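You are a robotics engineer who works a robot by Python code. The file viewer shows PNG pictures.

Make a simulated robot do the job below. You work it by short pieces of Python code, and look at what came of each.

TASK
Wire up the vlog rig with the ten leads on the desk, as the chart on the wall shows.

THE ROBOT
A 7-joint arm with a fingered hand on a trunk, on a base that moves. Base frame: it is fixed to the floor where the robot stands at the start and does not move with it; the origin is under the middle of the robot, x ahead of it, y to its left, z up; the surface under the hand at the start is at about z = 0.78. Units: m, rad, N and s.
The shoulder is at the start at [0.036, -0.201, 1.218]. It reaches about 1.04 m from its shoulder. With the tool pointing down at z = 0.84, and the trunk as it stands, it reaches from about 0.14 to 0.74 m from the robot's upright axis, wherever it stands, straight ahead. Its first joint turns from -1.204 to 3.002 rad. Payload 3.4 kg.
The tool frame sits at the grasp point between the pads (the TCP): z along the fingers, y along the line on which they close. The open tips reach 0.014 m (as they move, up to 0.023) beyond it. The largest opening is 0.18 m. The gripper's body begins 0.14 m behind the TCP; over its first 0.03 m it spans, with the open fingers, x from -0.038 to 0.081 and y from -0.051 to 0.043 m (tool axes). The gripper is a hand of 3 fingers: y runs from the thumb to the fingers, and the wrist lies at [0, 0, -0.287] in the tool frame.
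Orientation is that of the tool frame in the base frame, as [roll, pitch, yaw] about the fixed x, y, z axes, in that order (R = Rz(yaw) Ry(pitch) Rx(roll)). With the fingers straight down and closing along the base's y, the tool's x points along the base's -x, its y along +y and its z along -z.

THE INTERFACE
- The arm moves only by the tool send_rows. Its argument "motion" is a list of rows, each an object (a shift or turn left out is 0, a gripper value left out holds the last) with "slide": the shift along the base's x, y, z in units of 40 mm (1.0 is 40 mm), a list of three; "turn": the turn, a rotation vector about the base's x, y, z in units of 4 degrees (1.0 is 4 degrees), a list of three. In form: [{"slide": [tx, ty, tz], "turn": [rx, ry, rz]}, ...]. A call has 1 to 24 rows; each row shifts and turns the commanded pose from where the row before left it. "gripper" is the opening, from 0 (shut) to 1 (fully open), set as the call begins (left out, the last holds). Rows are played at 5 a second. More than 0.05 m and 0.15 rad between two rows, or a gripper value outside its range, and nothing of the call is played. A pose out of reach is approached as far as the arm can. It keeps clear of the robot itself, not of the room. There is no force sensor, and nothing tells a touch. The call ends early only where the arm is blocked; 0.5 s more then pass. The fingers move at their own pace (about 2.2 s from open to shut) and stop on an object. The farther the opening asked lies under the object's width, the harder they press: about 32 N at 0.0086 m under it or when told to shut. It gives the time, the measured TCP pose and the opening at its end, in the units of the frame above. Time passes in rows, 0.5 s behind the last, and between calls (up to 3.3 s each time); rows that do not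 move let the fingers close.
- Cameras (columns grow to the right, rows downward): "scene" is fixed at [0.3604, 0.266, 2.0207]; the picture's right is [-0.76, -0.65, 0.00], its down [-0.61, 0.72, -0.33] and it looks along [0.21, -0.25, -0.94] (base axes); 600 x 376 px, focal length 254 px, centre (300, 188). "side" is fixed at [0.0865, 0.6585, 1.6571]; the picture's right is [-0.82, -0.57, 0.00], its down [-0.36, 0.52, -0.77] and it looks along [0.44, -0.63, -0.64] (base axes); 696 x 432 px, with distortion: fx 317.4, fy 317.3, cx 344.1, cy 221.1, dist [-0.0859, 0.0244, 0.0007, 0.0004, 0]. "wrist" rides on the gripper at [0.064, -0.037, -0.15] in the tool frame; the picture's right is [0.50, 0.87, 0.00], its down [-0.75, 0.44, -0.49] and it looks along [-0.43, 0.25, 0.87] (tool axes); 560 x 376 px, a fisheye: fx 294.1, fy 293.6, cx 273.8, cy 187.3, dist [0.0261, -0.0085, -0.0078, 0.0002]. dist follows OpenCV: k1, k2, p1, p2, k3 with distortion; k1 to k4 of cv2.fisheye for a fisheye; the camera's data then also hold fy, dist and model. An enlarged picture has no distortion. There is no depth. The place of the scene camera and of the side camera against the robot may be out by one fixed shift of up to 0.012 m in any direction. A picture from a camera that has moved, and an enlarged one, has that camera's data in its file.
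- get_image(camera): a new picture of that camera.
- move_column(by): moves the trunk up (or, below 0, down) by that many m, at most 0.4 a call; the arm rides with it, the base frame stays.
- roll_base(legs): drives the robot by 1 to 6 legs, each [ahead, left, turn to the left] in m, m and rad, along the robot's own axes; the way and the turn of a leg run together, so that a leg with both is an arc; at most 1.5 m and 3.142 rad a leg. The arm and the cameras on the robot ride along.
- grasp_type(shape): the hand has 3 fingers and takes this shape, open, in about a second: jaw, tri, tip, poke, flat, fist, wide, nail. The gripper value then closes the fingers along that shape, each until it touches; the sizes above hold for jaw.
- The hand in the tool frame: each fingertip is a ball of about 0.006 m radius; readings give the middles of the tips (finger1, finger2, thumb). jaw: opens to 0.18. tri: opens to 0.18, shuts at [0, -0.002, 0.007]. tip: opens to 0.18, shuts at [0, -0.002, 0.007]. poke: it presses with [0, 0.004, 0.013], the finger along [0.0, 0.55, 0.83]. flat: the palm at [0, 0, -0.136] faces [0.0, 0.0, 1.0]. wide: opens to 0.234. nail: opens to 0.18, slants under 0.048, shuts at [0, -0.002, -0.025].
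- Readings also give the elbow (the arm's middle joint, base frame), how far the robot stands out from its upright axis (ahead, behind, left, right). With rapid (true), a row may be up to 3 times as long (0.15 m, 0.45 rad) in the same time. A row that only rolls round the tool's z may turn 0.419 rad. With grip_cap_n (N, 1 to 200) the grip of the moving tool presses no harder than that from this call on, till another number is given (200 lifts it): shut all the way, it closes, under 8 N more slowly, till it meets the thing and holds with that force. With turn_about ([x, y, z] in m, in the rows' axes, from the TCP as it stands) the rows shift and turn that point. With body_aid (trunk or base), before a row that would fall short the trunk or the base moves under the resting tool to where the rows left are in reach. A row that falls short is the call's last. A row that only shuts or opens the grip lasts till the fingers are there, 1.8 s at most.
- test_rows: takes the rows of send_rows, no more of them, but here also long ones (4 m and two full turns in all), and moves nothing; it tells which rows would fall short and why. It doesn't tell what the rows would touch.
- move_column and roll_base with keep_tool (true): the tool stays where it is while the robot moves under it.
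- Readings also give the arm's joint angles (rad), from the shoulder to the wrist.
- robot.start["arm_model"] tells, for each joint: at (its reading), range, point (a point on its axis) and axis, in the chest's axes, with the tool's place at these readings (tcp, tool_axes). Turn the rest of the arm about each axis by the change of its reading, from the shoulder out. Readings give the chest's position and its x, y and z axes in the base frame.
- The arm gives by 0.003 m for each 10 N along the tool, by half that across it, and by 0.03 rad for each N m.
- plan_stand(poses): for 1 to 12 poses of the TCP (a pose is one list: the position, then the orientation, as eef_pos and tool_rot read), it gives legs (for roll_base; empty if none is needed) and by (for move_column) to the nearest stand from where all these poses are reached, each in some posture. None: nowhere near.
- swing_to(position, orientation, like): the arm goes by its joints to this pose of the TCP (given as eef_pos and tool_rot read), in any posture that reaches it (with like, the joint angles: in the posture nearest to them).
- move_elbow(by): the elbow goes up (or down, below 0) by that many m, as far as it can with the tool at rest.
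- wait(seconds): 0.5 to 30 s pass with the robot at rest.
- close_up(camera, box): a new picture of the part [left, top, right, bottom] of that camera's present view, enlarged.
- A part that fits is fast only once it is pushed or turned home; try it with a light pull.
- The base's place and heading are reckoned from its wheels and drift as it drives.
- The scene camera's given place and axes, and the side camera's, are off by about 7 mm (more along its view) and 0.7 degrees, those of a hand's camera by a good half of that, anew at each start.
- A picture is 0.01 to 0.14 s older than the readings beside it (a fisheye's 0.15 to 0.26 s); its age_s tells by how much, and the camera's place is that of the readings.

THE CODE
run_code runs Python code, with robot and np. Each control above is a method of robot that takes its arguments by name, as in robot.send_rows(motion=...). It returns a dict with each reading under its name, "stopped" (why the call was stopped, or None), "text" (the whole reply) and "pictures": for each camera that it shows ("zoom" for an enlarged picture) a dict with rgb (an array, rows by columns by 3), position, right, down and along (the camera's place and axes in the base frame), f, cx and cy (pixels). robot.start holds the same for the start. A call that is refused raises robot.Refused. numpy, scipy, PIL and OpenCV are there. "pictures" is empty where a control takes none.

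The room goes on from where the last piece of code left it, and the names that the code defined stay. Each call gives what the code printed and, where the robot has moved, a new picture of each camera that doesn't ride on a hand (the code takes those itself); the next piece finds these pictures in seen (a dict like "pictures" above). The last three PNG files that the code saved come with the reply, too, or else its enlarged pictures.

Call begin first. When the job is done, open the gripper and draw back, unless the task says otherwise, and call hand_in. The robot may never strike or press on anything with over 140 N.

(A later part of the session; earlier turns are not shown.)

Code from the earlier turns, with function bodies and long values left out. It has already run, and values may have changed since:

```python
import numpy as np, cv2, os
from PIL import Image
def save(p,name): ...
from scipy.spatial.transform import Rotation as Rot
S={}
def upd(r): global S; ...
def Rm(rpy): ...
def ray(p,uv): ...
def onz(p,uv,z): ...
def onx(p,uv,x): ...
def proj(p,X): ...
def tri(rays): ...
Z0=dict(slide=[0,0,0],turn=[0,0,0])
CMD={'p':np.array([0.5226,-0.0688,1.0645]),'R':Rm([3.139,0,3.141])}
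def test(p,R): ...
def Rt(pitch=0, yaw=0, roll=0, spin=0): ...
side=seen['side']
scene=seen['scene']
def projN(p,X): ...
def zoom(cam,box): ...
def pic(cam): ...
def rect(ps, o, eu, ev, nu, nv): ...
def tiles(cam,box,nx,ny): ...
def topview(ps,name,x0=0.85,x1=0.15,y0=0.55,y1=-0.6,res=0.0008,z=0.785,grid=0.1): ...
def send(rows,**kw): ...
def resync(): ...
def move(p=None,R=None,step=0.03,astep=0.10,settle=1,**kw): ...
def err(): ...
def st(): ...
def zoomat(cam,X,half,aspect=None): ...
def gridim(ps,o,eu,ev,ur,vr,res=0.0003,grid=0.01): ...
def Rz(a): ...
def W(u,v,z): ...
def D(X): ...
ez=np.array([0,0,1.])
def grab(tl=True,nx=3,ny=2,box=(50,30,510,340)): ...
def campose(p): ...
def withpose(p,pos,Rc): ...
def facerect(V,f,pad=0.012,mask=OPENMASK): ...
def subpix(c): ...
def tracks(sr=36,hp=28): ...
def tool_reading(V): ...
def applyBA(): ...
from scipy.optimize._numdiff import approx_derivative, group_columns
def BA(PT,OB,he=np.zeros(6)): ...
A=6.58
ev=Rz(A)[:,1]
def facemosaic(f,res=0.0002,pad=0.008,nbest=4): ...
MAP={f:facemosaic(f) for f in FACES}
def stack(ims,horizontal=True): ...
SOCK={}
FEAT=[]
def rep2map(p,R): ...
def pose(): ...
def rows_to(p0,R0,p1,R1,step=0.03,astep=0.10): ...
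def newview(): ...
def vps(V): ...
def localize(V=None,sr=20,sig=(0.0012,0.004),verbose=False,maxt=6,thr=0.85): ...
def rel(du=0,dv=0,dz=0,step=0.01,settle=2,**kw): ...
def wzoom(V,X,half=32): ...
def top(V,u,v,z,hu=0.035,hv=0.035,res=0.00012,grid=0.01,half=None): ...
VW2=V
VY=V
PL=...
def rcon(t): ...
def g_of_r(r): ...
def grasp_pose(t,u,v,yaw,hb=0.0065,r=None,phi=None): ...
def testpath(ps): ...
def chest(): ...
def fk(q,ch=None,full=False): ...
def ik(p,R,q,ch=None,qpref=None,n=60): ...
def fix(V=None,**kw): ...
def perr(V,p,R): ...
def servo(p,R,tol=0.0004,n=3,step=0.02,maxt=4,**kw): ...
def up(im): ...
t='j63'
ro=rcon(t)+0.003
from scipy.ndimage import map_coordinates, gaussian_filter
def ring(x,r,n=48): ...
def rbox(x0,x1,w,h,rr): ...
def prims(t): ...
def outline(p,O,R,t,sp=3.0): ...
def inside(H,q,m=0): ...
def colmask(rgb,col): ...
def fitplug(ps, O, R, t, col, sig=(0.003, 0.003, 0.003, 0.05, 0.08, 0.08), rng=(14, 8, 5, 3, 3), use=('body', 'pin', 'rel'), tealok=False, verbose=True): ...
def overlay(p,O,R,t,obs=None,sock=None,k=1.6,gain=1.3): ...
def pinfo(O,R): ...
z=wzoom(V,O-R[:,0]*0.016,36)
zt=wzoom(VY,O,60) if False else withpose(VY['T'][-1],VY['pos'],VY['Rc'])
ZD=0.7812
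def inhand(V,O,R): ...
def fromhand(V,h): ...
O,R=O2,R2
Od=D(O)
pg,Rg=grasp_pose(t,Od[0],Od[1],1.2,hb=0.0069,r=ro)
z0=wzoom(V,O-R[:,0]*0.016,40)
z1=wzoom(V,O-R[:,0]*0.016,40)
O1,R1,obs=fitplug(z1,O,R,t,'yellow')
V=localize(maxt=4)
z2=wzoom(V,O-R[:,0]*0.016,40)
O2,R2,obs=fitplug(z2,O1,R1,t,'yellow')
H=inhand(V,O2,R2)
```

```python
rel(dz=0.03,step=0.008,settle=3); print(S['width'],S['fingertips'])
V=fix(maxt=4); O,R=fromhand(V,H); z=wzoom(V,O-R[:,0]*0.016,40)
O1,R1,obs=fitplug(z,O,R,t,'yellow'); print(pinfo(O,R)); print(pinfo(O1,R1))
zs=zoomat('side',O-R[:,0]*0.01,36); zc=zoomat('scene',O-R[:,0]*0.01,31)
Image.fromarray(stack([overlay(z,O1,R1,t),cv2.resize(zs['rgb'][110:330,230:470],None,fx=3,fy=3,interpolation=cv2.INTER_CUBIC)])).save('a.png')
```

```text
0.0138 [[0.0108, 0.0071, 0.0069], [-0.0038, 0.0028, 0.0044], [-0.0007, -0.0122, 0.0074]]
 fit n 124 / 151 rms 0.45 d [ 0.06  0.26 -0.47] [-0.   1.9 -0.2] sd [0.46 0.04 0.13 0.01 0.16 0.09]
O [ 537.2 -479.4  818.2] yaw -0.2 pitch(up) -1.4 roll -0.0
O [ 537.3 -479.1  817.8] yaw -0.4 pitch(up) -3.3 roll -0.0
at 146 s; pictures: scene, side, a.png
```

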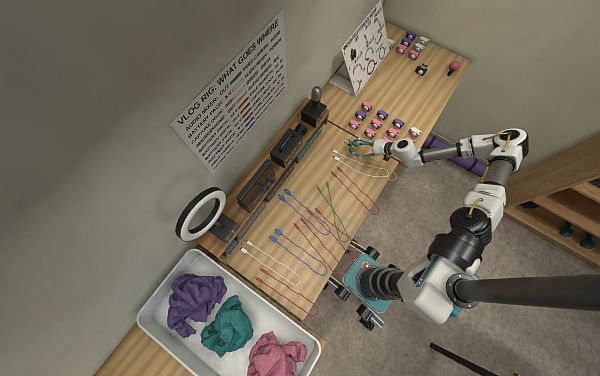

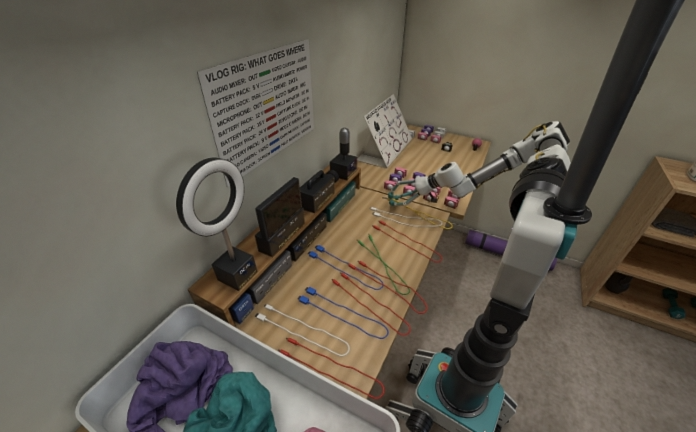

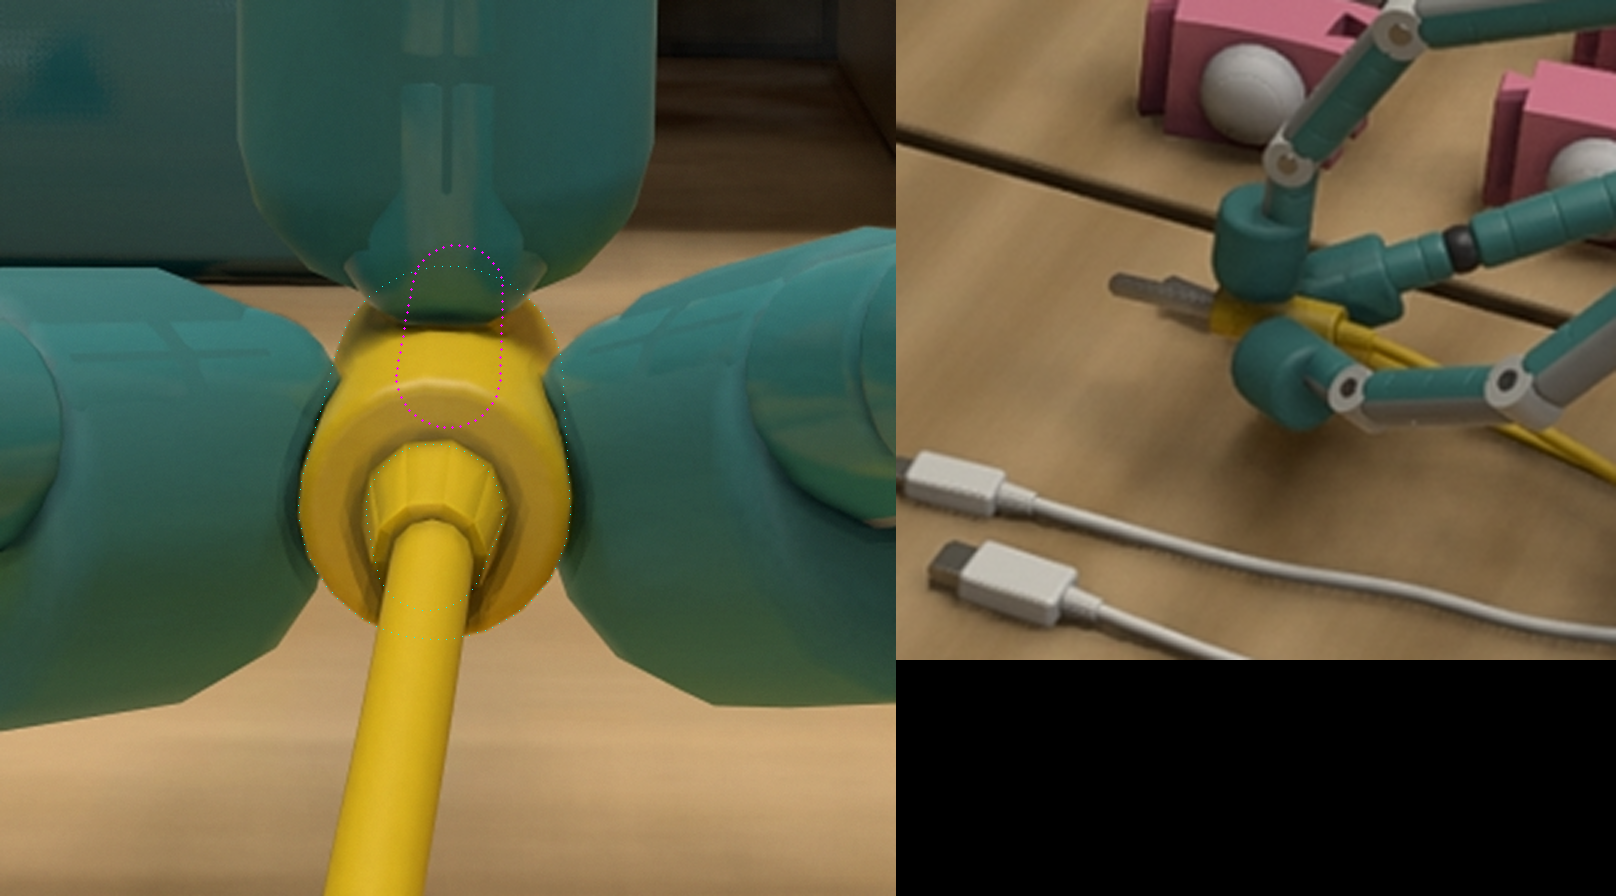

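```python
FIX={}
def calibfixed(cam,srs=(130,20,8)):
    base={'side':side,'scene':scene}[cam]; pos0,Rc0=campose(base); x=np.zeros(6)
    T=[]
    for v in np.arange(0.27,-0.55,-0.13): T.append(zoomat(cam,W(0.708,v,0.87),36 if cam=='side' else 31))
    for rnd,sr in enumerate(srs):
        pos=pos0+x[:3]; Rc=Rot.from_rotvec(x[3:]).as_matrix()@Rc0; ps=[withpose(p,pos,Rc) for p in T]; obs=[]; hp=60 if rnd==0 else 36
        for f,M in MAP.items():
            pad=sr+hp; h,wd=M['g'].shape; res=M['res']; o=W(M['u'],M['v']+pad*res,M['z']+pad*res)
            g=cv2.cvtColor(rect(ps,o,-ev*res,-ez*res,wd+2*pad,h+2*pad),cv2.COLOR_RGB2GRAY); mg=cv2.GaussianBlur(M['g'],(0,0),2.5)
            for ff,fx,fy,Xi in FEAT:
                if ff!=f or fx<hp or fy<hp or fx+hp>=wd or fy+hp>=h: continue
                s=subpix(cv2.matchTemplate(g[fy:fy+2*pad+1,fx:fx+2*pad+1],mg[fy-hp:fy+hp+1,fx-hp:fx+hp+1],cv2.TM_CCOEFF_NORMED))
                if s is None or s[2]<0.85: continue
                Y=Xi-ev*res*(s[0]-sr)-ez*res*(s[1]-sr); dc=Rc.T@(Y-pos); obs.append((Xi,dc/np.linalg.norm(dc)))
        Xs=np.array([o[0] for o in obs]); dcs=np.array([o[1] for o in obs])
        def resf(x):
            c=(Xs-(pos0+x[:3]))@(Rot.from_rotvec(x[3:]).as_matrix()@Rc0); c/=np.linalg.norm(c,axis=1)[:,None]
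            return np.concatenate([((c-dcs)/0.0001).ravel(),x/np.array([0.012]*3+[0.012]*3)])
        for it in range(20):
            r=resf(x); J=approx_derivative(resf,x,method='2-point',abs_step=1e-7); nr=np.linalg.norm(r[:-6].reshape(-1,3),axis=1); c=max(1.5,200*0.6**it)
            wt=np.concatenate([np.repeat(1/(1+(nr/c)**2),3),np.ones(6)]); Hh=(J*wt[:,None]).T@J; x=x-np.linalg.solve(Hh,(J*wt[:,None]).T@r)
        print(cam,len(obs),'med',np.median(nr).round(2),(x*1000).round(2),(np.sqrt(np.diag(np.linalg.inv(Hh)))*1000).round(2))
    FIX[cam]=(pos0+x[:3],Rot.from_rotvec(x[3:]).as_matrix()@Rc0)
calibfixed('side')
try: calibfixed('scene')
except Exception as e: print(e)
def fzoom(cam,X):
    base=withpose({'side':side,'scene':scene}[cam],*FIX[cam]); u,v=projN(base,X)[0]; h,w=base['rgb'].shape[:2]; hv=h/12; hu=w/12
    return withpose(zoom(cam,[u-hu,v-hv,u+hu,v+hv]),*FIX[cam])
def crop(p,X,hw=70,hh=55,k=1):
    u,v=np.round(projN(p,X)[0]).astype(int); u=max(u,hw); v=max(v,hh); q=dict(p); q['rgb']=np.ascontiguousarray(p['rgb'][v-hh:v+hh,u-hw:u+hw]); q['cx']=p['cx']-(u-hw); q['cy']=p['cy']-(v-hh); return q
upd(robot.wait(seconds=5))
V=fix(maxt=4); O,R=O1,R1; z=wzoom(V,O-R[:,0]*0.016,40)
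O1,R1,obs=fitplug(z,O,R,t,'yellow'); print(pinfo(O1,R1),S['fingertips'])
zs=crop(fzoom('side',O1),O1,90,70)
Image.fromarray(stack([overlay(z,O1,R1,t),up(overlay(zs,O1,R1,t,k=5))])).save('a.png')
```

```text
side 247 med 0.5 [ -3.98   3.05 -12.01  -4.06  -5.71   0.21] [0.16 0.08 0.16 0.1  0.17 0.08]
side 276 med 0.55 [ -4.04   3.04 -12.08  -4.06  -5.81   0.2 ] [0.15 0.08 0.15 0.09 0.16 0.07]
side 276 med 0.55 [ -4.04   3.04 -12.09  -4.06  -5.81   0.2 ] [0.15 0.08 0.15 0.09 0.16 0.07]
operands could not be broadcast together with shapes (0,) (3,) 
 fit n 152 / 190 rms 0.46 d [-0.13 -0.25  0.37] [-0.  -3.7 -1.5] sd [0.45 0.03 0.11 0.01 0.21 0.07]
O [ 537.2 -479.4  818.1] yaw -1.9 pitch(up) 0.4 roll -0.1 [[0.0115, 0.0065, 0.0081], [-0.0068, 0.0055, 0.0075], [-0.0003, -0.0142, 0.0073]]
at 151 s; pictures: scene, side, a.png
```

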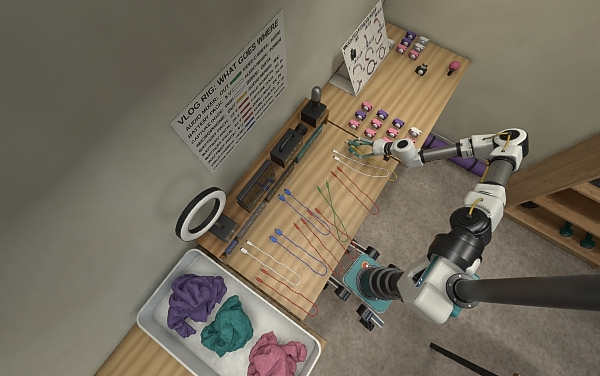

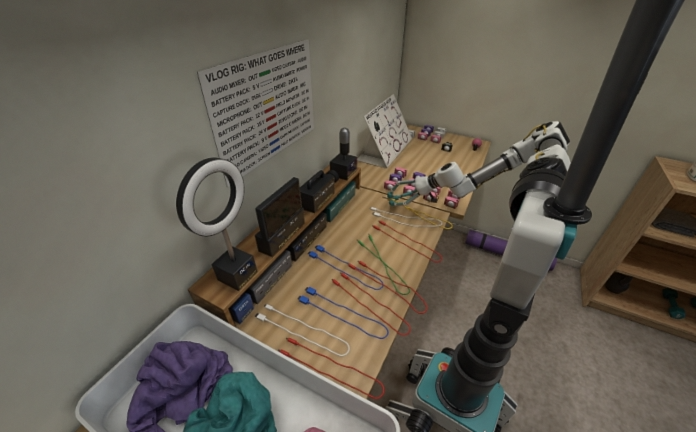

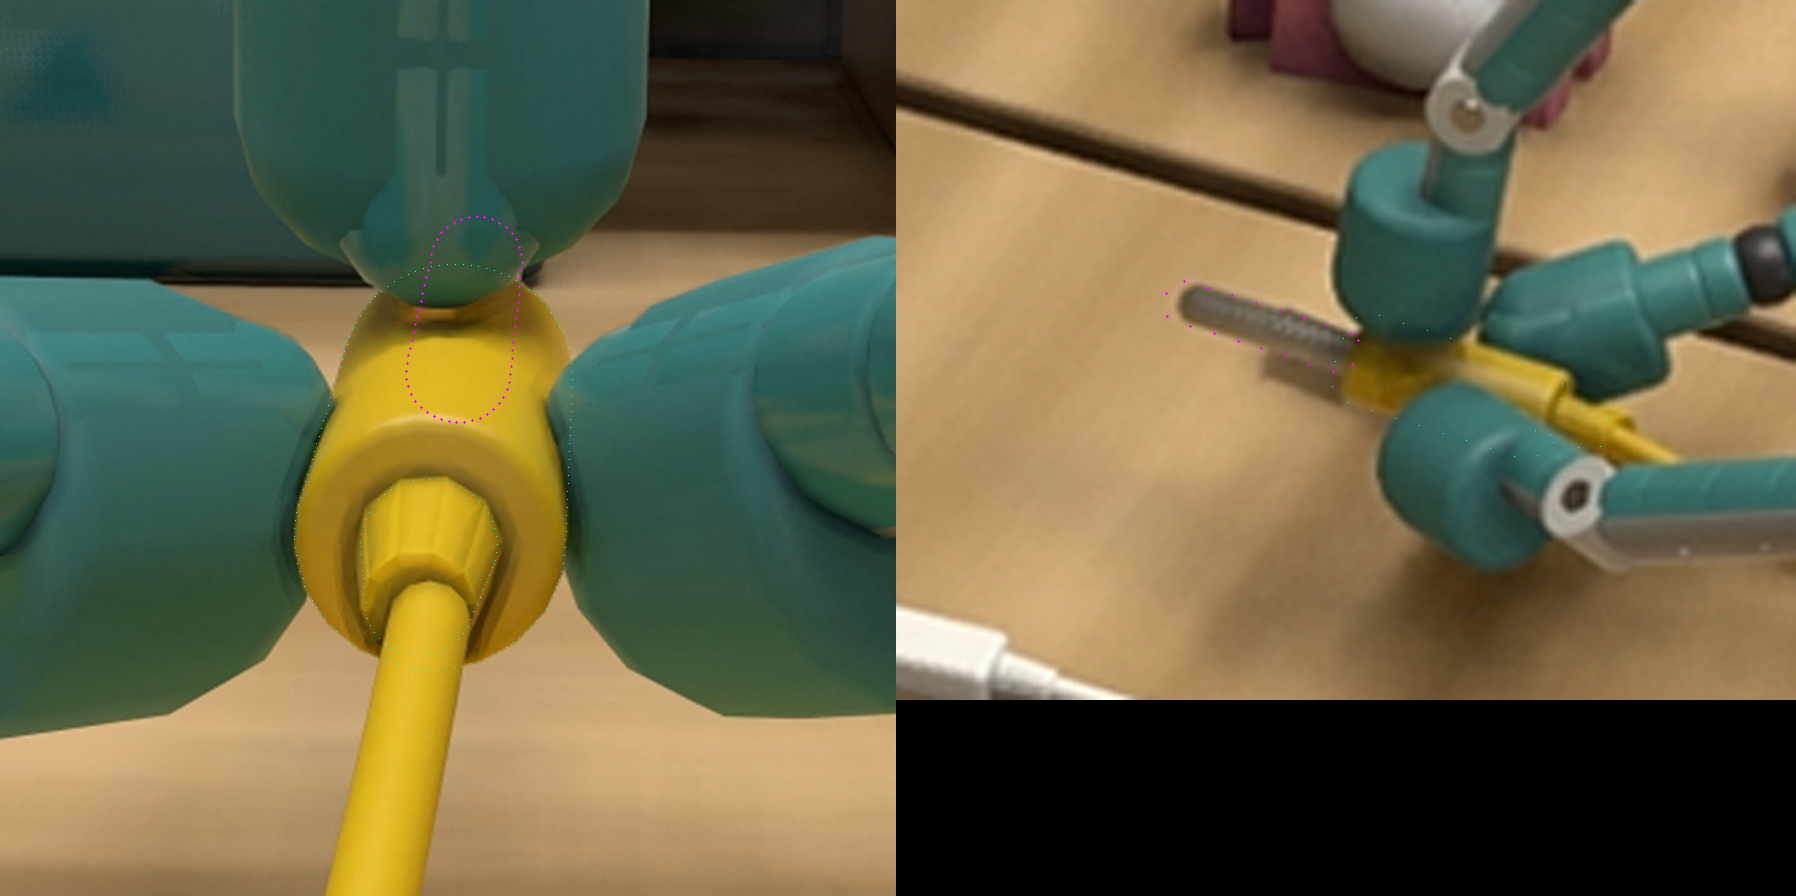

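```python
def tips():
    ft=np.array(S['fingertips']); return (np.hypot(ft[:,0],ft[:,1])*1000).round(1)
ims=[]
for i in range(4):
    if i%2==0: send([Z0]*5)
    else: upd(robot.wait(seconds=3))
    z=wzoom(V,O-R[:,0]*0.016,40)
    O1,R1,obs=fitplug(z,O1,R1,t,'yellow',verbose=False); print(S['t'],pinfo(O1,R1),tips(),S['width']); ims.append(overlay(z,O1,R1,t,k=0.8))
Image.fromarray(stack(ims)).save('a.png')
```

```text
153.0 O [ 537.3 -478.6  818.5] yaw 0.4 pitch(up) 2.1 roll -0.1 [14.1  9.3 12.9] 0.0136
156.0 O [ 537.  -479.1  818.6] yaw -0.4 pitch(up) 2.3 roll -0.1 [13.   5.7 12.9] 0.0129
157.0 O [ 536.9 -479.1  818.6] yaw -0.4 pitch(up) 2.3 roll -0.1 [13.   5.7 12.9] 0.0129
160.0 O [ 537.  -479.1  818.6] yaw -0.4 pitch(up) 2.3 roll -0.1 [13.   5.7 12.9] 0.0129
at 160 s; pictures: scene, side, a.png
```

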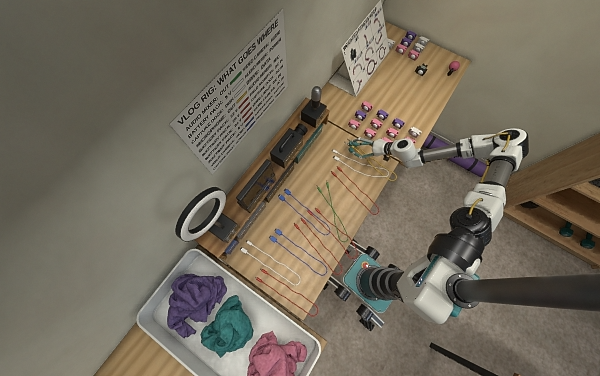

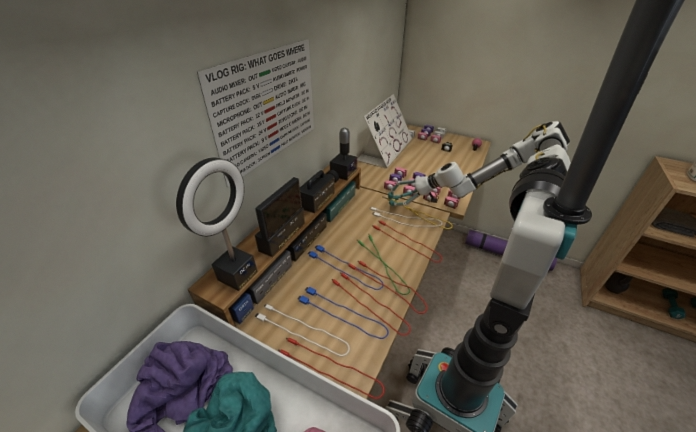

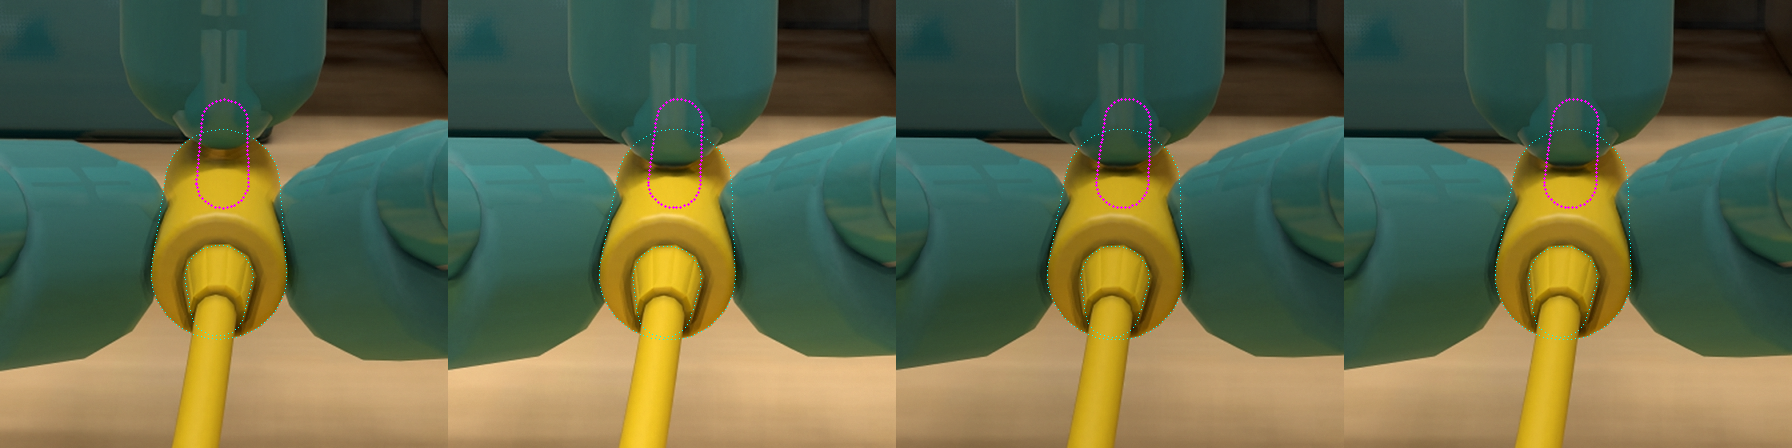

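```python
move(pg+ez*0.003,Rg,step=0.008,settle=3); V=fix(maxt=4); print(perr(V,pg,Rg))
move(pg+ez*0.0003,Rg,settle=3)
send([Z0],gripper=g_of_r(ro)); send([Z0]*2); print(tips())
rel(dz=0.03,step=0.008); V=fix(maxt=4)
z=wzoom(V,W(0.52,-0.479,ZD+0.007),40)
O1,R1,obs=fitplug(z,W(0.536,-0.479,ZD+0.007),Rz(A),t,'yellow'); print(pinfo(O1,R1))
ims=[overlay(z,O1,R1,t,k=1)]
rel(dz=0.03,step=0.02)
# white USB-C
t='usbc'; ro=rcon(t)+0.003; send([Z0],gripper=g_of_r(ro))
zt=withpose(VW2['T'][-1],VW2['pos'],VW2['Rc'])
pg,Rg=grasp_pose(t,0.5915,-0.420,3.8,r=ro)
move(pg+ez*0.05,Rg); V=servo(pg+ez*0.022,Rg,n=1)
O=W(0.5915,-0.420,ZD+0.004); R=Rz(A+3.8); z=wzoom(V,O-R[:,0]*0.014,34)
O1,R1,obs=fitplug([z,zt],O,R,t,'white'); print(pinfo(O1,R1))
ims+=[overlay(z,O1,R1,t),overlay(crop(zt,O1-R1[:,0]*0.012,110,150),O1,R1,t,k=3)]
Image.fromarray(stack(ims)).save('a.png')
```

```text
(array([-0.44, -0.7 ,  3.85]), array([-0.06,  0.27, -0.28]))
[18.9 12.1 18.2]
 fit n 248 / 299 rms 0.41 d [ 0.63  0.66 -0.27] [-0.   0.2 -1.8] sd [0.3  0.02 0.13 0.01 0.1  0.04]
O [ 536.6 -478.3  787.9] yaw -1.8 pitch(up) -0.2 roll -0.0
 servo [-0.26  1.09  4.42] [ 0.12  0.02 -0.32] 76
 fit n 221 / 286 rms 0.49 d [0.37 0.25 0.18] [-0.8 -9.7  1.2] sd [0.1  0.04 0.05 0.58 0.4  0.17]
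O [ 591.9 -419.8  785.4] yaw 5.1 pitch(up) 9.7 roll -0.9
at 169 s; pictures: scene, side
```

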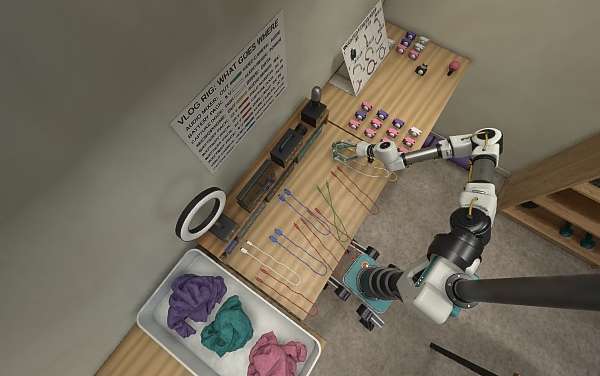

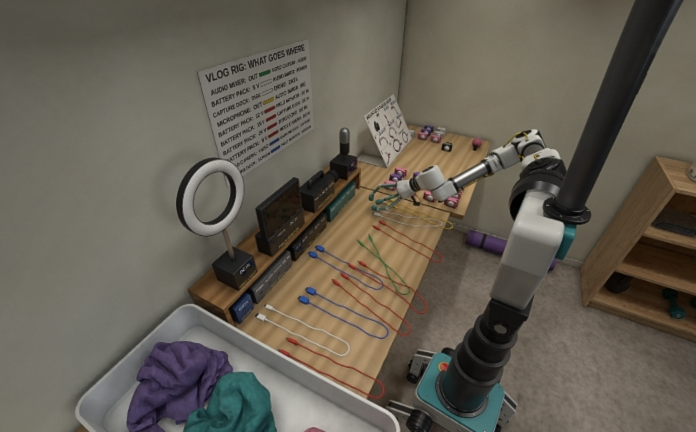

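```python
print([i.shape for i in ims])
Image.fromarray(stack(ims[1:])).save('b.png')
```

```text
[(560, 560, 3), (896, 896, 3), (900, 660, 3)]
at 169 s; pictures: b.png
```

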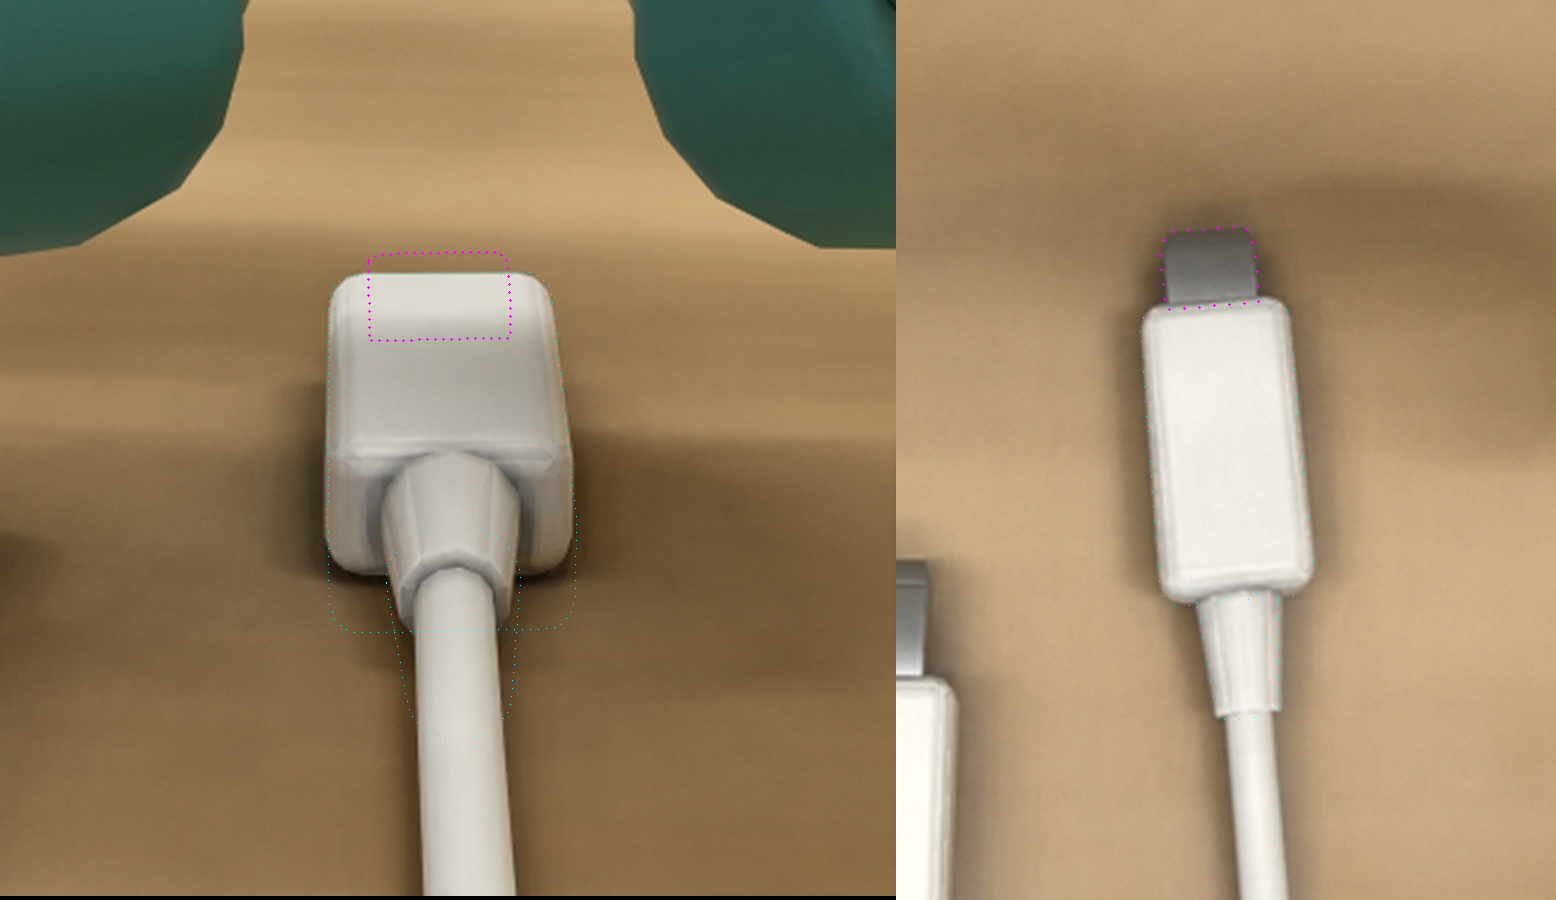

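```python
for m in PL.values():
    m.setdefault('r0',0.0035); m.setdefault('r1',0.0026); m.setdefault('lr',0.009); m.setdefault('rc',0.002); m.setdefault('rr',0.0007 if m['kind']=='cyl' else 0.0016)
def prims(t,m=None):
    m=m or PL[t]; L=m['L']; rr=m['rr']; ch=0.0007; cl=0.0018
    if m['kind']=='cyl':
        r=m['w']/2; th=np.linspace(0,np.pi/2,4)
        body=np.vstack([ring(-L+rr-rr*np.sin(a),r-rr+rr*np.cos(a)) for a in th]+[ring(-rr+rr*np.sin(a),r-rr+rr*np.cos(a)) for a in th])
        pin=np.vstack([ring(0,m['pw']/2),ring(m['lp']-cl,m['pw']/2),ring(m['lp'],m['pw']/2-ch)])
    else:
        body=rbox(-L,0,m['w'],m['h'],rr)
        pin=np.array([[x,sy*(m['pw']/2-c),sz*(m['ph']/2-c)] for x,c in((0,0),(m['lp']-cl,0),(m['lp'],ch)) for sy in(-1,1) for sz in(-1,1)])
    return dict(pin=pin,body=body,rel=np.vstack([ring(-L,m['r0']),ring(-L-m['lr'],m['r1'])]),root=ring(-L-m['lr'],m['rc']),cord=np.vstack([ring(-L-m['lr'],m['rc']+0.0003),ring(-L-0.05,m['rc']+0.003)]))
def outline(p,O,R,t,sp=3.0,m=None):
    out={}
    for n,Pm in prims(t,m).items():
        uv=projN(p,O+Pm@R.T); hi=cv2.convexHull(uv.astype(np.float32),returnPoints=False)[:,0]
        H=uv[hi]; c=H.mean(0); seg=np.linalg.norm(np.roll(H,-1,0)-H,axis=1); cs=np.concatenate([[0],np.cumsum(seg)])
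        s=np.arange(0,cs[-1],sp if n!='root' else sp/2); k=np.clip(np.searchsorted(cs,s,side='right')-1,0,len(H)-1); f=((s-cs[k])/np.maximum(seg[k],1e-9))[:,None]; k2=(k+1)%len(H)
        d=H[k2]-H[k]; d/=np.maximum(np.linalg.norm(d,axis=1,keepdims=True),1e-9); nrm=np.stack([d[:,1],-d[:,0]],1)
        q=H[k]*(1-f)+H[k2]*f; nrm*=np.sign(((q-c)*nrm).sum(1))[:,None]
        out[n]=dict(H=H,q=q,i=hi[k],j=hi[k2],f=f,X=Pm[hi[k]]*(1-f)+Pm[hi[k2]]*f,n=nrm)
    return out
def colmask(rgb,col):
    h=cv2.cvtColor(cv2.GaussianBlur(np.ascontiguousarray(rgb),(0,0),1.0),cv2.COLOR_RGB2HSV).astype(int); H,Sa,Va=h[...,0]*2,h[...,1],h[...,2]
    return dict(yellow=(H>36)&(H<66)&(Sa>165),red=((H<16)|(H>345))&(Sa>95),green=(H>80)&(H<152)&(Sa>55),blue=(H>203)&(H<250)&(Sa>60),white=((Sa<50)|((Sa<85)&(H<70)))&(Va>45),teal=(H>=140+12*(col=='green'))&(H<200)&(Sa>60))[col]
def fitplug(ps,O,R,t,col,sig=(0.003,0.003,0.003,0.05,0.08,0.08),rng=(16,10,6,4,3,3),use=('body','pin','rel','root'),tealok=False,verbose=True,dims=(),prior=None):
    if isinstance(ps,dict): ps=[ps]
    O0,R0=O.copy(),R.copy(); nd=len(dims); x=np.zeros(6+nd); sg=np.array(list(sig)+[0.001]*nd,float); m0=dict(PL[t])
    if m0['kind']=='cyl': sg[3]=1e-4
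    ims=[gaussian_filter(p['rgb'].astype(float),(0.8,0.8,0)) for p in ps]; cms=[colmask(p['rgb'],col).astype(float) for p in ps]; tls=[colmask(p['rgb'],'teal').astype(float)*(1-c) for p,c in zip(ps,cms)]
    cur=lambda x:(O0+Rz(A)@x[:3],R0@Rot.from_rotvec(x[3:6]).as_matrix())
    def mm(x):
        m=dict(m0)
        for i,d in enumerate(dims): m[d]=m0[d]+x[6+i]
        return m
    for rg0 in rng:
        O,R=cur(x); obs=[]; m=mm(x)
        for pi,(p,im,cm,tl) in enumerate(zip(ps,ims,cms,tls)):
            dist=np.linalg.norm(O-p['position']); ppm=p['f']/dist/1000; far=ppm<4; rg=rg0 if not far else max(2.5,rg0/3)
            rear=((O-p['position'])@R[:,0])/dist>0.75
            ol=outline(p,O,R,t,m=m,sp=3.0 if not far else 1.0)
            for n in use:
                o=ol[n]; q=o['q']; keep=np.ones(len(q),bool)
                if n=='pin': keep&=~inside(ol['body']['H'],q,3 if not far else 1.5)
                if n=='body': keep&=~inside(ol['rel']['H'],q,3)&~inside(ol['cord']['H'],q,3)&((~inside(ol['pin']['H'],q,1.5)) if far else True)
                if n=='rel':
                    if rg>6 or far: continue
                    keep&=(o['X'][:,0]>-m['L']-m['lr']+0.0005)
                    if not rear: keep&=o['X'][:,0]<-m['L']-0.001
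                if n=='root':
                    if far or not rear: continue
                    upv=projN(p,O+R[:,0]*0.001)[0]-projN(p,O)[0]; upv/=np.linalg.norm(upv); keep&=(o['n']@upv)>0.45
                if n=='pin' and rg>10: continue
                s=np.arange(-rg-4,rg+4.01,0.5); pts=q[:,None,:]+s[None,:,None]*o['n'][:,None,:]; co=[pts[...,1],pts[...,0]]
                prof=np.stack([map_coordinates(im[...,c],co,order=1,mode='nearest') for c in range(3)],-1)
                cp=map_coordinates(cm,co,order=1,mode='nearest'); tp=map_coordinates(tl,co,order=1,mode='nearest')
                dg=prof[:,2:]-prof[:,:-2]; g=np.linalg.norm(dg,axis=2)
                if n in('root','rel'): g=g*(dg.sum(2)<0) if (n=='root' or rear) else g
                g=np.pad(g,((0,0),(1,1))); sc=g.copy()
                if n=='body': sc*=np.clip(np.roll(cp,5,1),0.02,1)*np.clip(1-np.roll(cp,-5,1),0.1,1)
                sc*=np.exp(-0.5*(s/(rg*1.2))**2); sc[:,:8]=0; sc[:,-8:]=0
                j=sc.argmax(1); i=np.arange(len(q)); g0,g1,g2=g[i,j-1],g[i,j],g[i,np.minimum(j+1,len(s)-1)]
                off=s[j]+0.5*np.clip(0.5*(g0-g2)/np.minimum(g0-2*g1+g2,-1e-6),-1,1)
                keep&=(sc[i,j]>(3 if n=='body' else 2.0))&(q[:,0]>5)&(q[:,1]>5)&(q[:,0]<im.shape[1]-6)&(q[:,1]<im.shape[0]-6)
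                if n=='body': keep&=cp[i,np.maximum(j-6,0)]>0.5
                keep&=tp[i,np.maximum(j-5,0)]<0.5
                if not tealok and not(far and n=='pin'): keep&=tp[i,np.minimum(j+6,len(s)-1)]<0.5
                if keep.sum(): obs.append((pi,n,o['i'][keep],o['j'][keep],o['f'][keep],(q+off[:,None]*o['n'])[keep],o['n'][keep],dict(body=1,pin=1,rel=0.4,root=1)[n]*(1.5 if far else 1)))
        def rf(x):
            O,R=cur(x); P_=prims(t,mm(x)) if nd else PR
            return np.concatenate([((projN(ps[pi],O+(P_[n][i]*(1-f)+P_[n][j]*f)@R.T)-Q)*N).sum(1) for pi,n,i,j,f,Q,N,_ in obs]+[x/sg])
        PR=prims(t); w0=np.concatenate([np.full(len(o[2]),o[7]) for o in obs]); k=6+nd
        for it in range(5):
            r=rf(x); J=approx_derivative(rf,x,method='2-point',abs_step=1e-7); c=max(1.0,rg0/2)
            w=np.concatenate([w0*0.3/(1+(r[:-k]/c)**2)**2,np.ones(k)]); H=(J*w[:,None]).T@J; x=x-np.linalg.solve(H,(J*w[:,None]).T@r)
    O,R=cur(x); inl=np.abs(r[:-k])<1.2; i0=0; cnt=[]
    for o in obs: cnt.append('%d%s:%d/%d'%(o[0],o[1],inl[i0:i0+len(o[2])].sum(),len(o[2]))); i0+=len(o[2])
    if verbose: print(' fit',' '.join(cnt),'sd',(np.sqrt(np.diag(np.linalg.inv(H)))[:6]*[1e3,1e3,1e3,57,57,57]).round(2))
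    if nd: print(' dims',{d:round(mm(x)[d]*1000,2) for d in dims})
    return O,R,(mm(x) if nd else obs)
def overlay(p,O,R,t,obs=None,sock=None,k=1.4,gain=1.3,flip=True):
    im=cv2.resize(np.clip(p['rgb']*gain,0,255).astype(np.uint8),None,fx=k,fy=k,interpolation=cv2.INTER_CUBIC); f=lambda q:((np.asarray(q)+0.5)*k-0.5)
    ol=outline(p,O,R,t,sp=8/k)
    for n,c in (('pin',(255,0,255)),('body',(0,255,255)),('rel',(0,0,255)),('root',(255,0,0))):
        for q in f(ol[n]['q']): cv2.circle(im,(int(round(q[0])),int(round(q[1]))),1 if n!='root' else 0,c,-1)
    if sock is not None:
        q=f(projN(p,W(*SOCK[sock]))[0]); cv2.drawMarker(im,(int(round(q[0])),int(round(q[1]))),(0,255,0),cv2.MARKER_CROSS,14)
    return up(im) if flip else im
PL['usbc']['h']=0.0075
O=W(0.5918,-0.4198,ZD+0.0038); R=Rz(A+4.5)
O1,R1,m=fitplug([z,zt],O,R,t,'white',sig=(0.003,0.003,0.003,0.001,0.001,0.08),dims=('L','w','h','lr','r0','r1','lp','rr')); print(pinfo(O1,R1)); PL[t].update(m)
O2,R2,_=fitplug([z],O1,R1,t,'white'); print(pinfo(O2,R2))
Image.fromarray(stack([overlay(z,O1,R1,t),overlay(crop(zt,O1-R1[:,0]*0.012,110,150),O1,R1,t,k=2.6)])).save('a.png')
```

```text
fit 0body:169/169 0rel:72/83 0root:37/37 1body:210/210 1pin:64/72 sd [0.13 0.03 0.06 0.06 0.06 0.08]
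 dims {'L': np.float64(23.79), 'w': np.float64(12.94), 'h': np.float64(8.09), 'lr': np.float64(9.36), 'r0': np.float64(3.59), 'r1': np.float64(2.8), 'lp': np.float64(6.65), 'rr': np.float64(2.05)}
O [ 591.8 -419.8  785. ] yaw 4.5 pitch(up) 0.0 roll -0.0
 fit 0body:169/169 0rel:72/83 0root:37/37 sd [0.37 0.04 0.15 0.42 0.1  0.09]
O [ 591.3 -419.8  785.2] yaw 4.5 pitch(up) -0.1 roll 0.1
at 169 s; pictures: a.png
```

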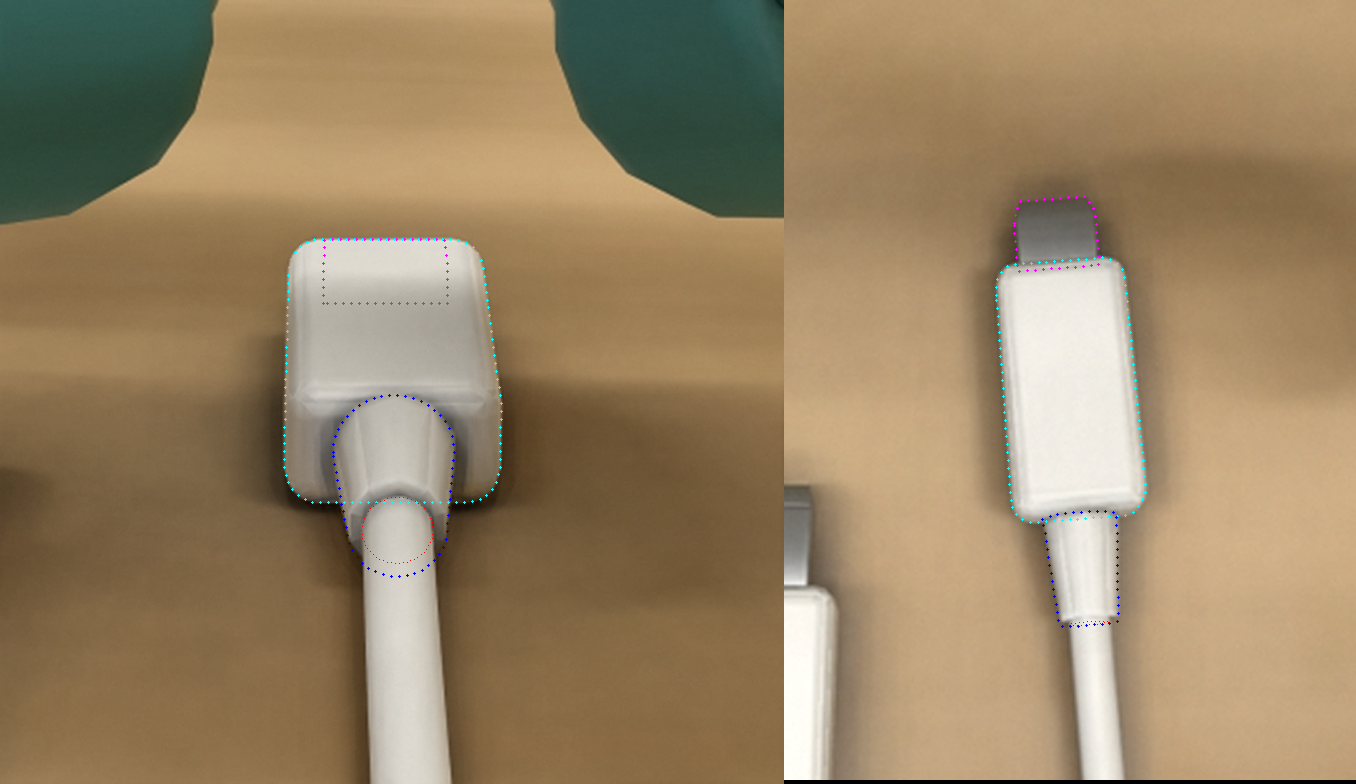

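```python
W2C=(O1.copy(),R1.copy())
for k in ('usba','hdmi'): PL[k].update(rr=0.002,r0=0.0036,r1=0.0028,lr=0.0093)
t='usba'; col='white'; ro=rcon(t)+0.003; send([Z0],gripper=g_of_r(ro))
pg,Rg=grasp_pose(t,0.561,-0.390,0,r=ro)
V=servo(pg+ez*0.022,Rg,n=1)
O=W(0.561,-0.390,ZD+0.0045); R=Rz(A); z=wzoom(V,O-R[:,0]*0.014,36)
O1,R1,m=fitplug([z,zt],O,R,t,'white',sig=(0.003,0.003,0.003,0.001,0.001,0.08),dims=('L','w','h','lr','r0','r1','lp','rr')); print(pinfo(O1,R1)); PL[t].update(m)
O2,R2,_=fitplug([z],O1,R1,t,'white'); print(pinfo(O2,R2))
Image.fromarray(stack([overlay(z,O1,R1,t),overlay(crop(zt,O1-R1[:,0]*0.012,110,150),O1,R1,t,k=2.6)])).save('a.png')
```

```text
servo [ 0.98 -1.3  -1.31] [-0.19 -0.08  0.08] 76
 fit 0body:175/178 0pin:26/26 0rel:73/85 0root:38/38 1body:112/153 1pin:80/119 sd [0.12 0.02 0.03 0.06 0.05 0.06]
 dims {'L': np.float64(25.71), 'w': np.float64(16.89), 'h': np.float64(9.04), 'lr': np.float64(9.39), 'r0': np.float64(3.59), 'r1': np.float64(2.75), 'lp': np.float64(8.97), 'rr': np.float64(2.08)}
O [ 561.5 -390.1  785.9] yaw -1.2 pitch(up) -0.0 roll -0.0
 fit 0body:174/177 0pin:24/24 0rel:72/85 0root:38/38 sd [0.25 0.03 0.1  0.25 0.08 0.07]
O [ 561.4 -390.1  786. ] yaw -1.2 pitch(up) -0.1 roll -0.2
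at 171 s; pictures: scene, side, a.png
```

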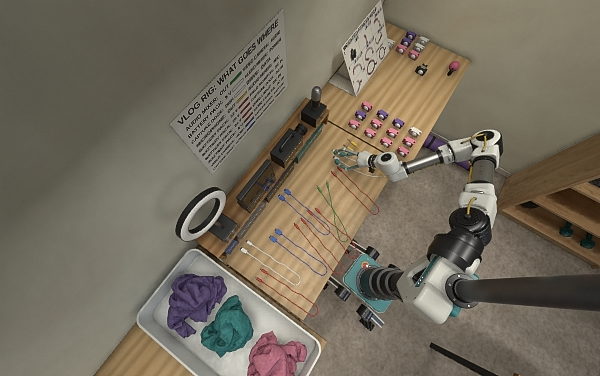

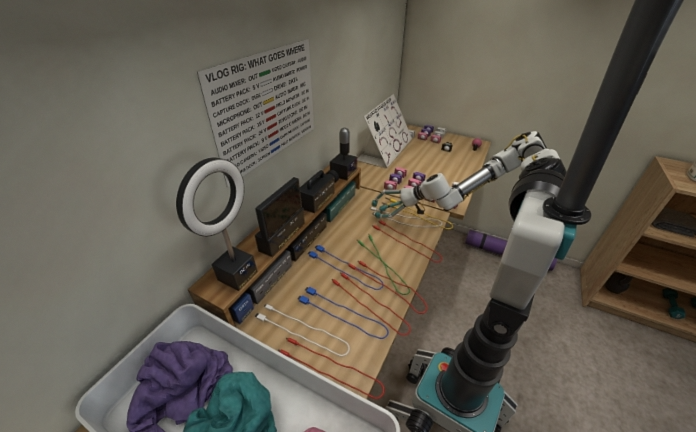

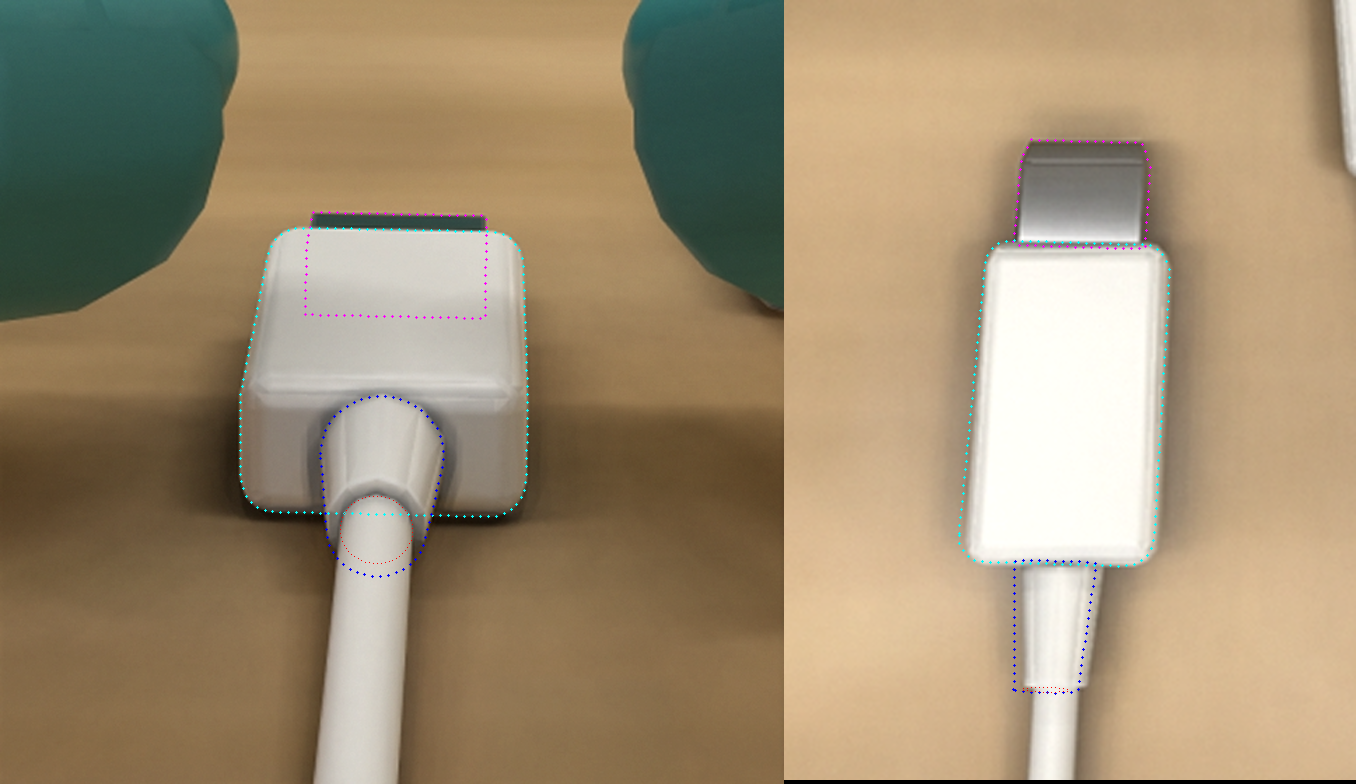

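```python
G={}
def yawof(R): a=D(R[:,0]); return float(np.degrees(np.arctan2(a[1],a[0])))
def look(V,O,R,half=38,**kw):
    z=wzoom(V,O-R[:,0]*PL[G['t']]['L']*0.6,half); O1,R1,_=fitplug([z],O,R,G['t'],G['col'],**kw); return O1,R1,z
def descend(O,R,clear=0.002,pre=0.001,phi=None):
    t=G['t']; ro=rcon(t)+clear; G['ro']=ro
    send([Z0],gripper=g_of_r(ro+0.0025),grip_cap_n=5); send([Z0],gripper=g_of_r(ro)); Od=D(O)
    pg,Rg=grasp_pose(t,Od[0],Od[1],yawof(R),hb=0.0069,r=ro,phi=phi); G['pg'],G['Rg']=pg,Rg
    V=servo(pg+ez*0.014,Rg,n=2,step=0.01,tol=0.0008)
    V=servo(pg+ez*0.003,Rg,n=2,step=0.005,tol=0.0007)
    move(pg-ez*pre,Rg,settle=3); V=localize(maxt=4); e=perr(V,pg,Rg); print(' down',e,tips())
    if e[0][2]>0.4:
        rel(dz=-0.0008-e[0][2]/1000); V=localize(maxt=4); print(' down',perr(V,pg,Rg))
    O1,R1,z=look(V,O,R); print(pinfo(O1,R1)); G['O'],G['R']=O1,R1
    return overlay(z,O1,R1,t,k=1.1)
def close(cap=20,under=0.0033):
    t=G['t']; send([Z0],gripper=g_of_r(rcon(t)-under),grip_cap_n=5); send([Z0]*3); print(' 5N',tips(),S['width'])
    send([Z0]*6,grip_cap_n=cap); print(' cap',tips(),S['width'])
    V=fix(maxt=4); O1,R1,z=look(V,G['O'],G['R']); print(pinfo(O1,R1)); G['H']=inhand(V,O1,R1)
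    return overlay(z,O1,R1,t,k=1.1)
def held(maxt=4,k=1.1,sock=None,side=False,**kw):
    V=fix(maxt=maxt); O,R=fromhand(V,G['H']); t=G['t']
    z=wzoom(V,O-R[:,0]*PL[t]['L']*0.6,38); ps=[z]
    if side: zs=crop(fzoom('side',O),O,70,56); ps.append(zs); G['zs']=zs
    O1,R1,_=fitplug(ps,O,R,t,G['col'],**kw); G['H']=inhand(V,O1,R1); G['O'],G['R'],G['V'],G['z']=O1,R1,V,z
    print(S['t'],pinfo(O1,R1),tips())
    im=overlay(z,O1,R1,t,k=k,sock=sock)
    return stack([im,overlay(zs,O1,R1,t,k=5*k,sock=sock,flip=False)]) if side else im
def show(ims,name='a.png'):
    im=stack(ims) if isinstance(ims,list) else ims
    if im.shape[1]>1900: im=cv2.resize(im,None,fx=1900/im.shape[1],fy=1900/im.shape[1],interpolation=cv2.INTER_AREA)
    Image.fromarray(im).save(name)
G.update(t='usba',col='white')
i1=descend(O2,R2); i2=close(); rel(dz=0.03,step=0.008,settle=5); i3=held()
show([i1,i2,i3])
```

```text
servo [-0.89  0.47 -0.17] [0.02 0.07 0.17] 79
 servo [-0.06 -0.82 -0.29] [0.04 0.09 0.08] 81
 servo [0.46 0.13 0.17] [0.07 0.08 0.08] 76
 down (array([-0.53, -0.07,  1.49]), array([ 0.04, -0.02, -0.15])) [18.2 19.2 20.2]
 down (array([-0.51,  0.04,  1.36]), array([ 0.25, -0.05, -0.04]))
 fit 0body:189/201 0rel:63/77 0root:39/39 sd [0.28 0.03 0.08 0.28 0.08 0.08]
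O [ 561.5 -390.1  785.8] yaw -1.2 pitch(up) 0.0 roll 0.2
 5N [13.2  7.4 14.7] 0.0167
 cap [12.1  3.7 14.7] 0.0167
 fit 0body:57/86 0rel:56/75 0root:37/37 sd [0.63 0.07 0.17 0.31 0.12 0.14]
O [ 566.8 -392.4  785.3] yaw -5.5 pitch(up) 0.8 roll 1.5
 fit 0body:43/73 0rel:11/32 0root:17/23 sd [0.69 0.08 0.19 0.31 0.17 0.17]
183.3 O [ 559.9 -392.2  815.2] yaw -5.2 pitch(up) -0.9 roll -1.5 [13.1  7.1 14.7]
at 183 s; pictures: scene, side, a.png
```

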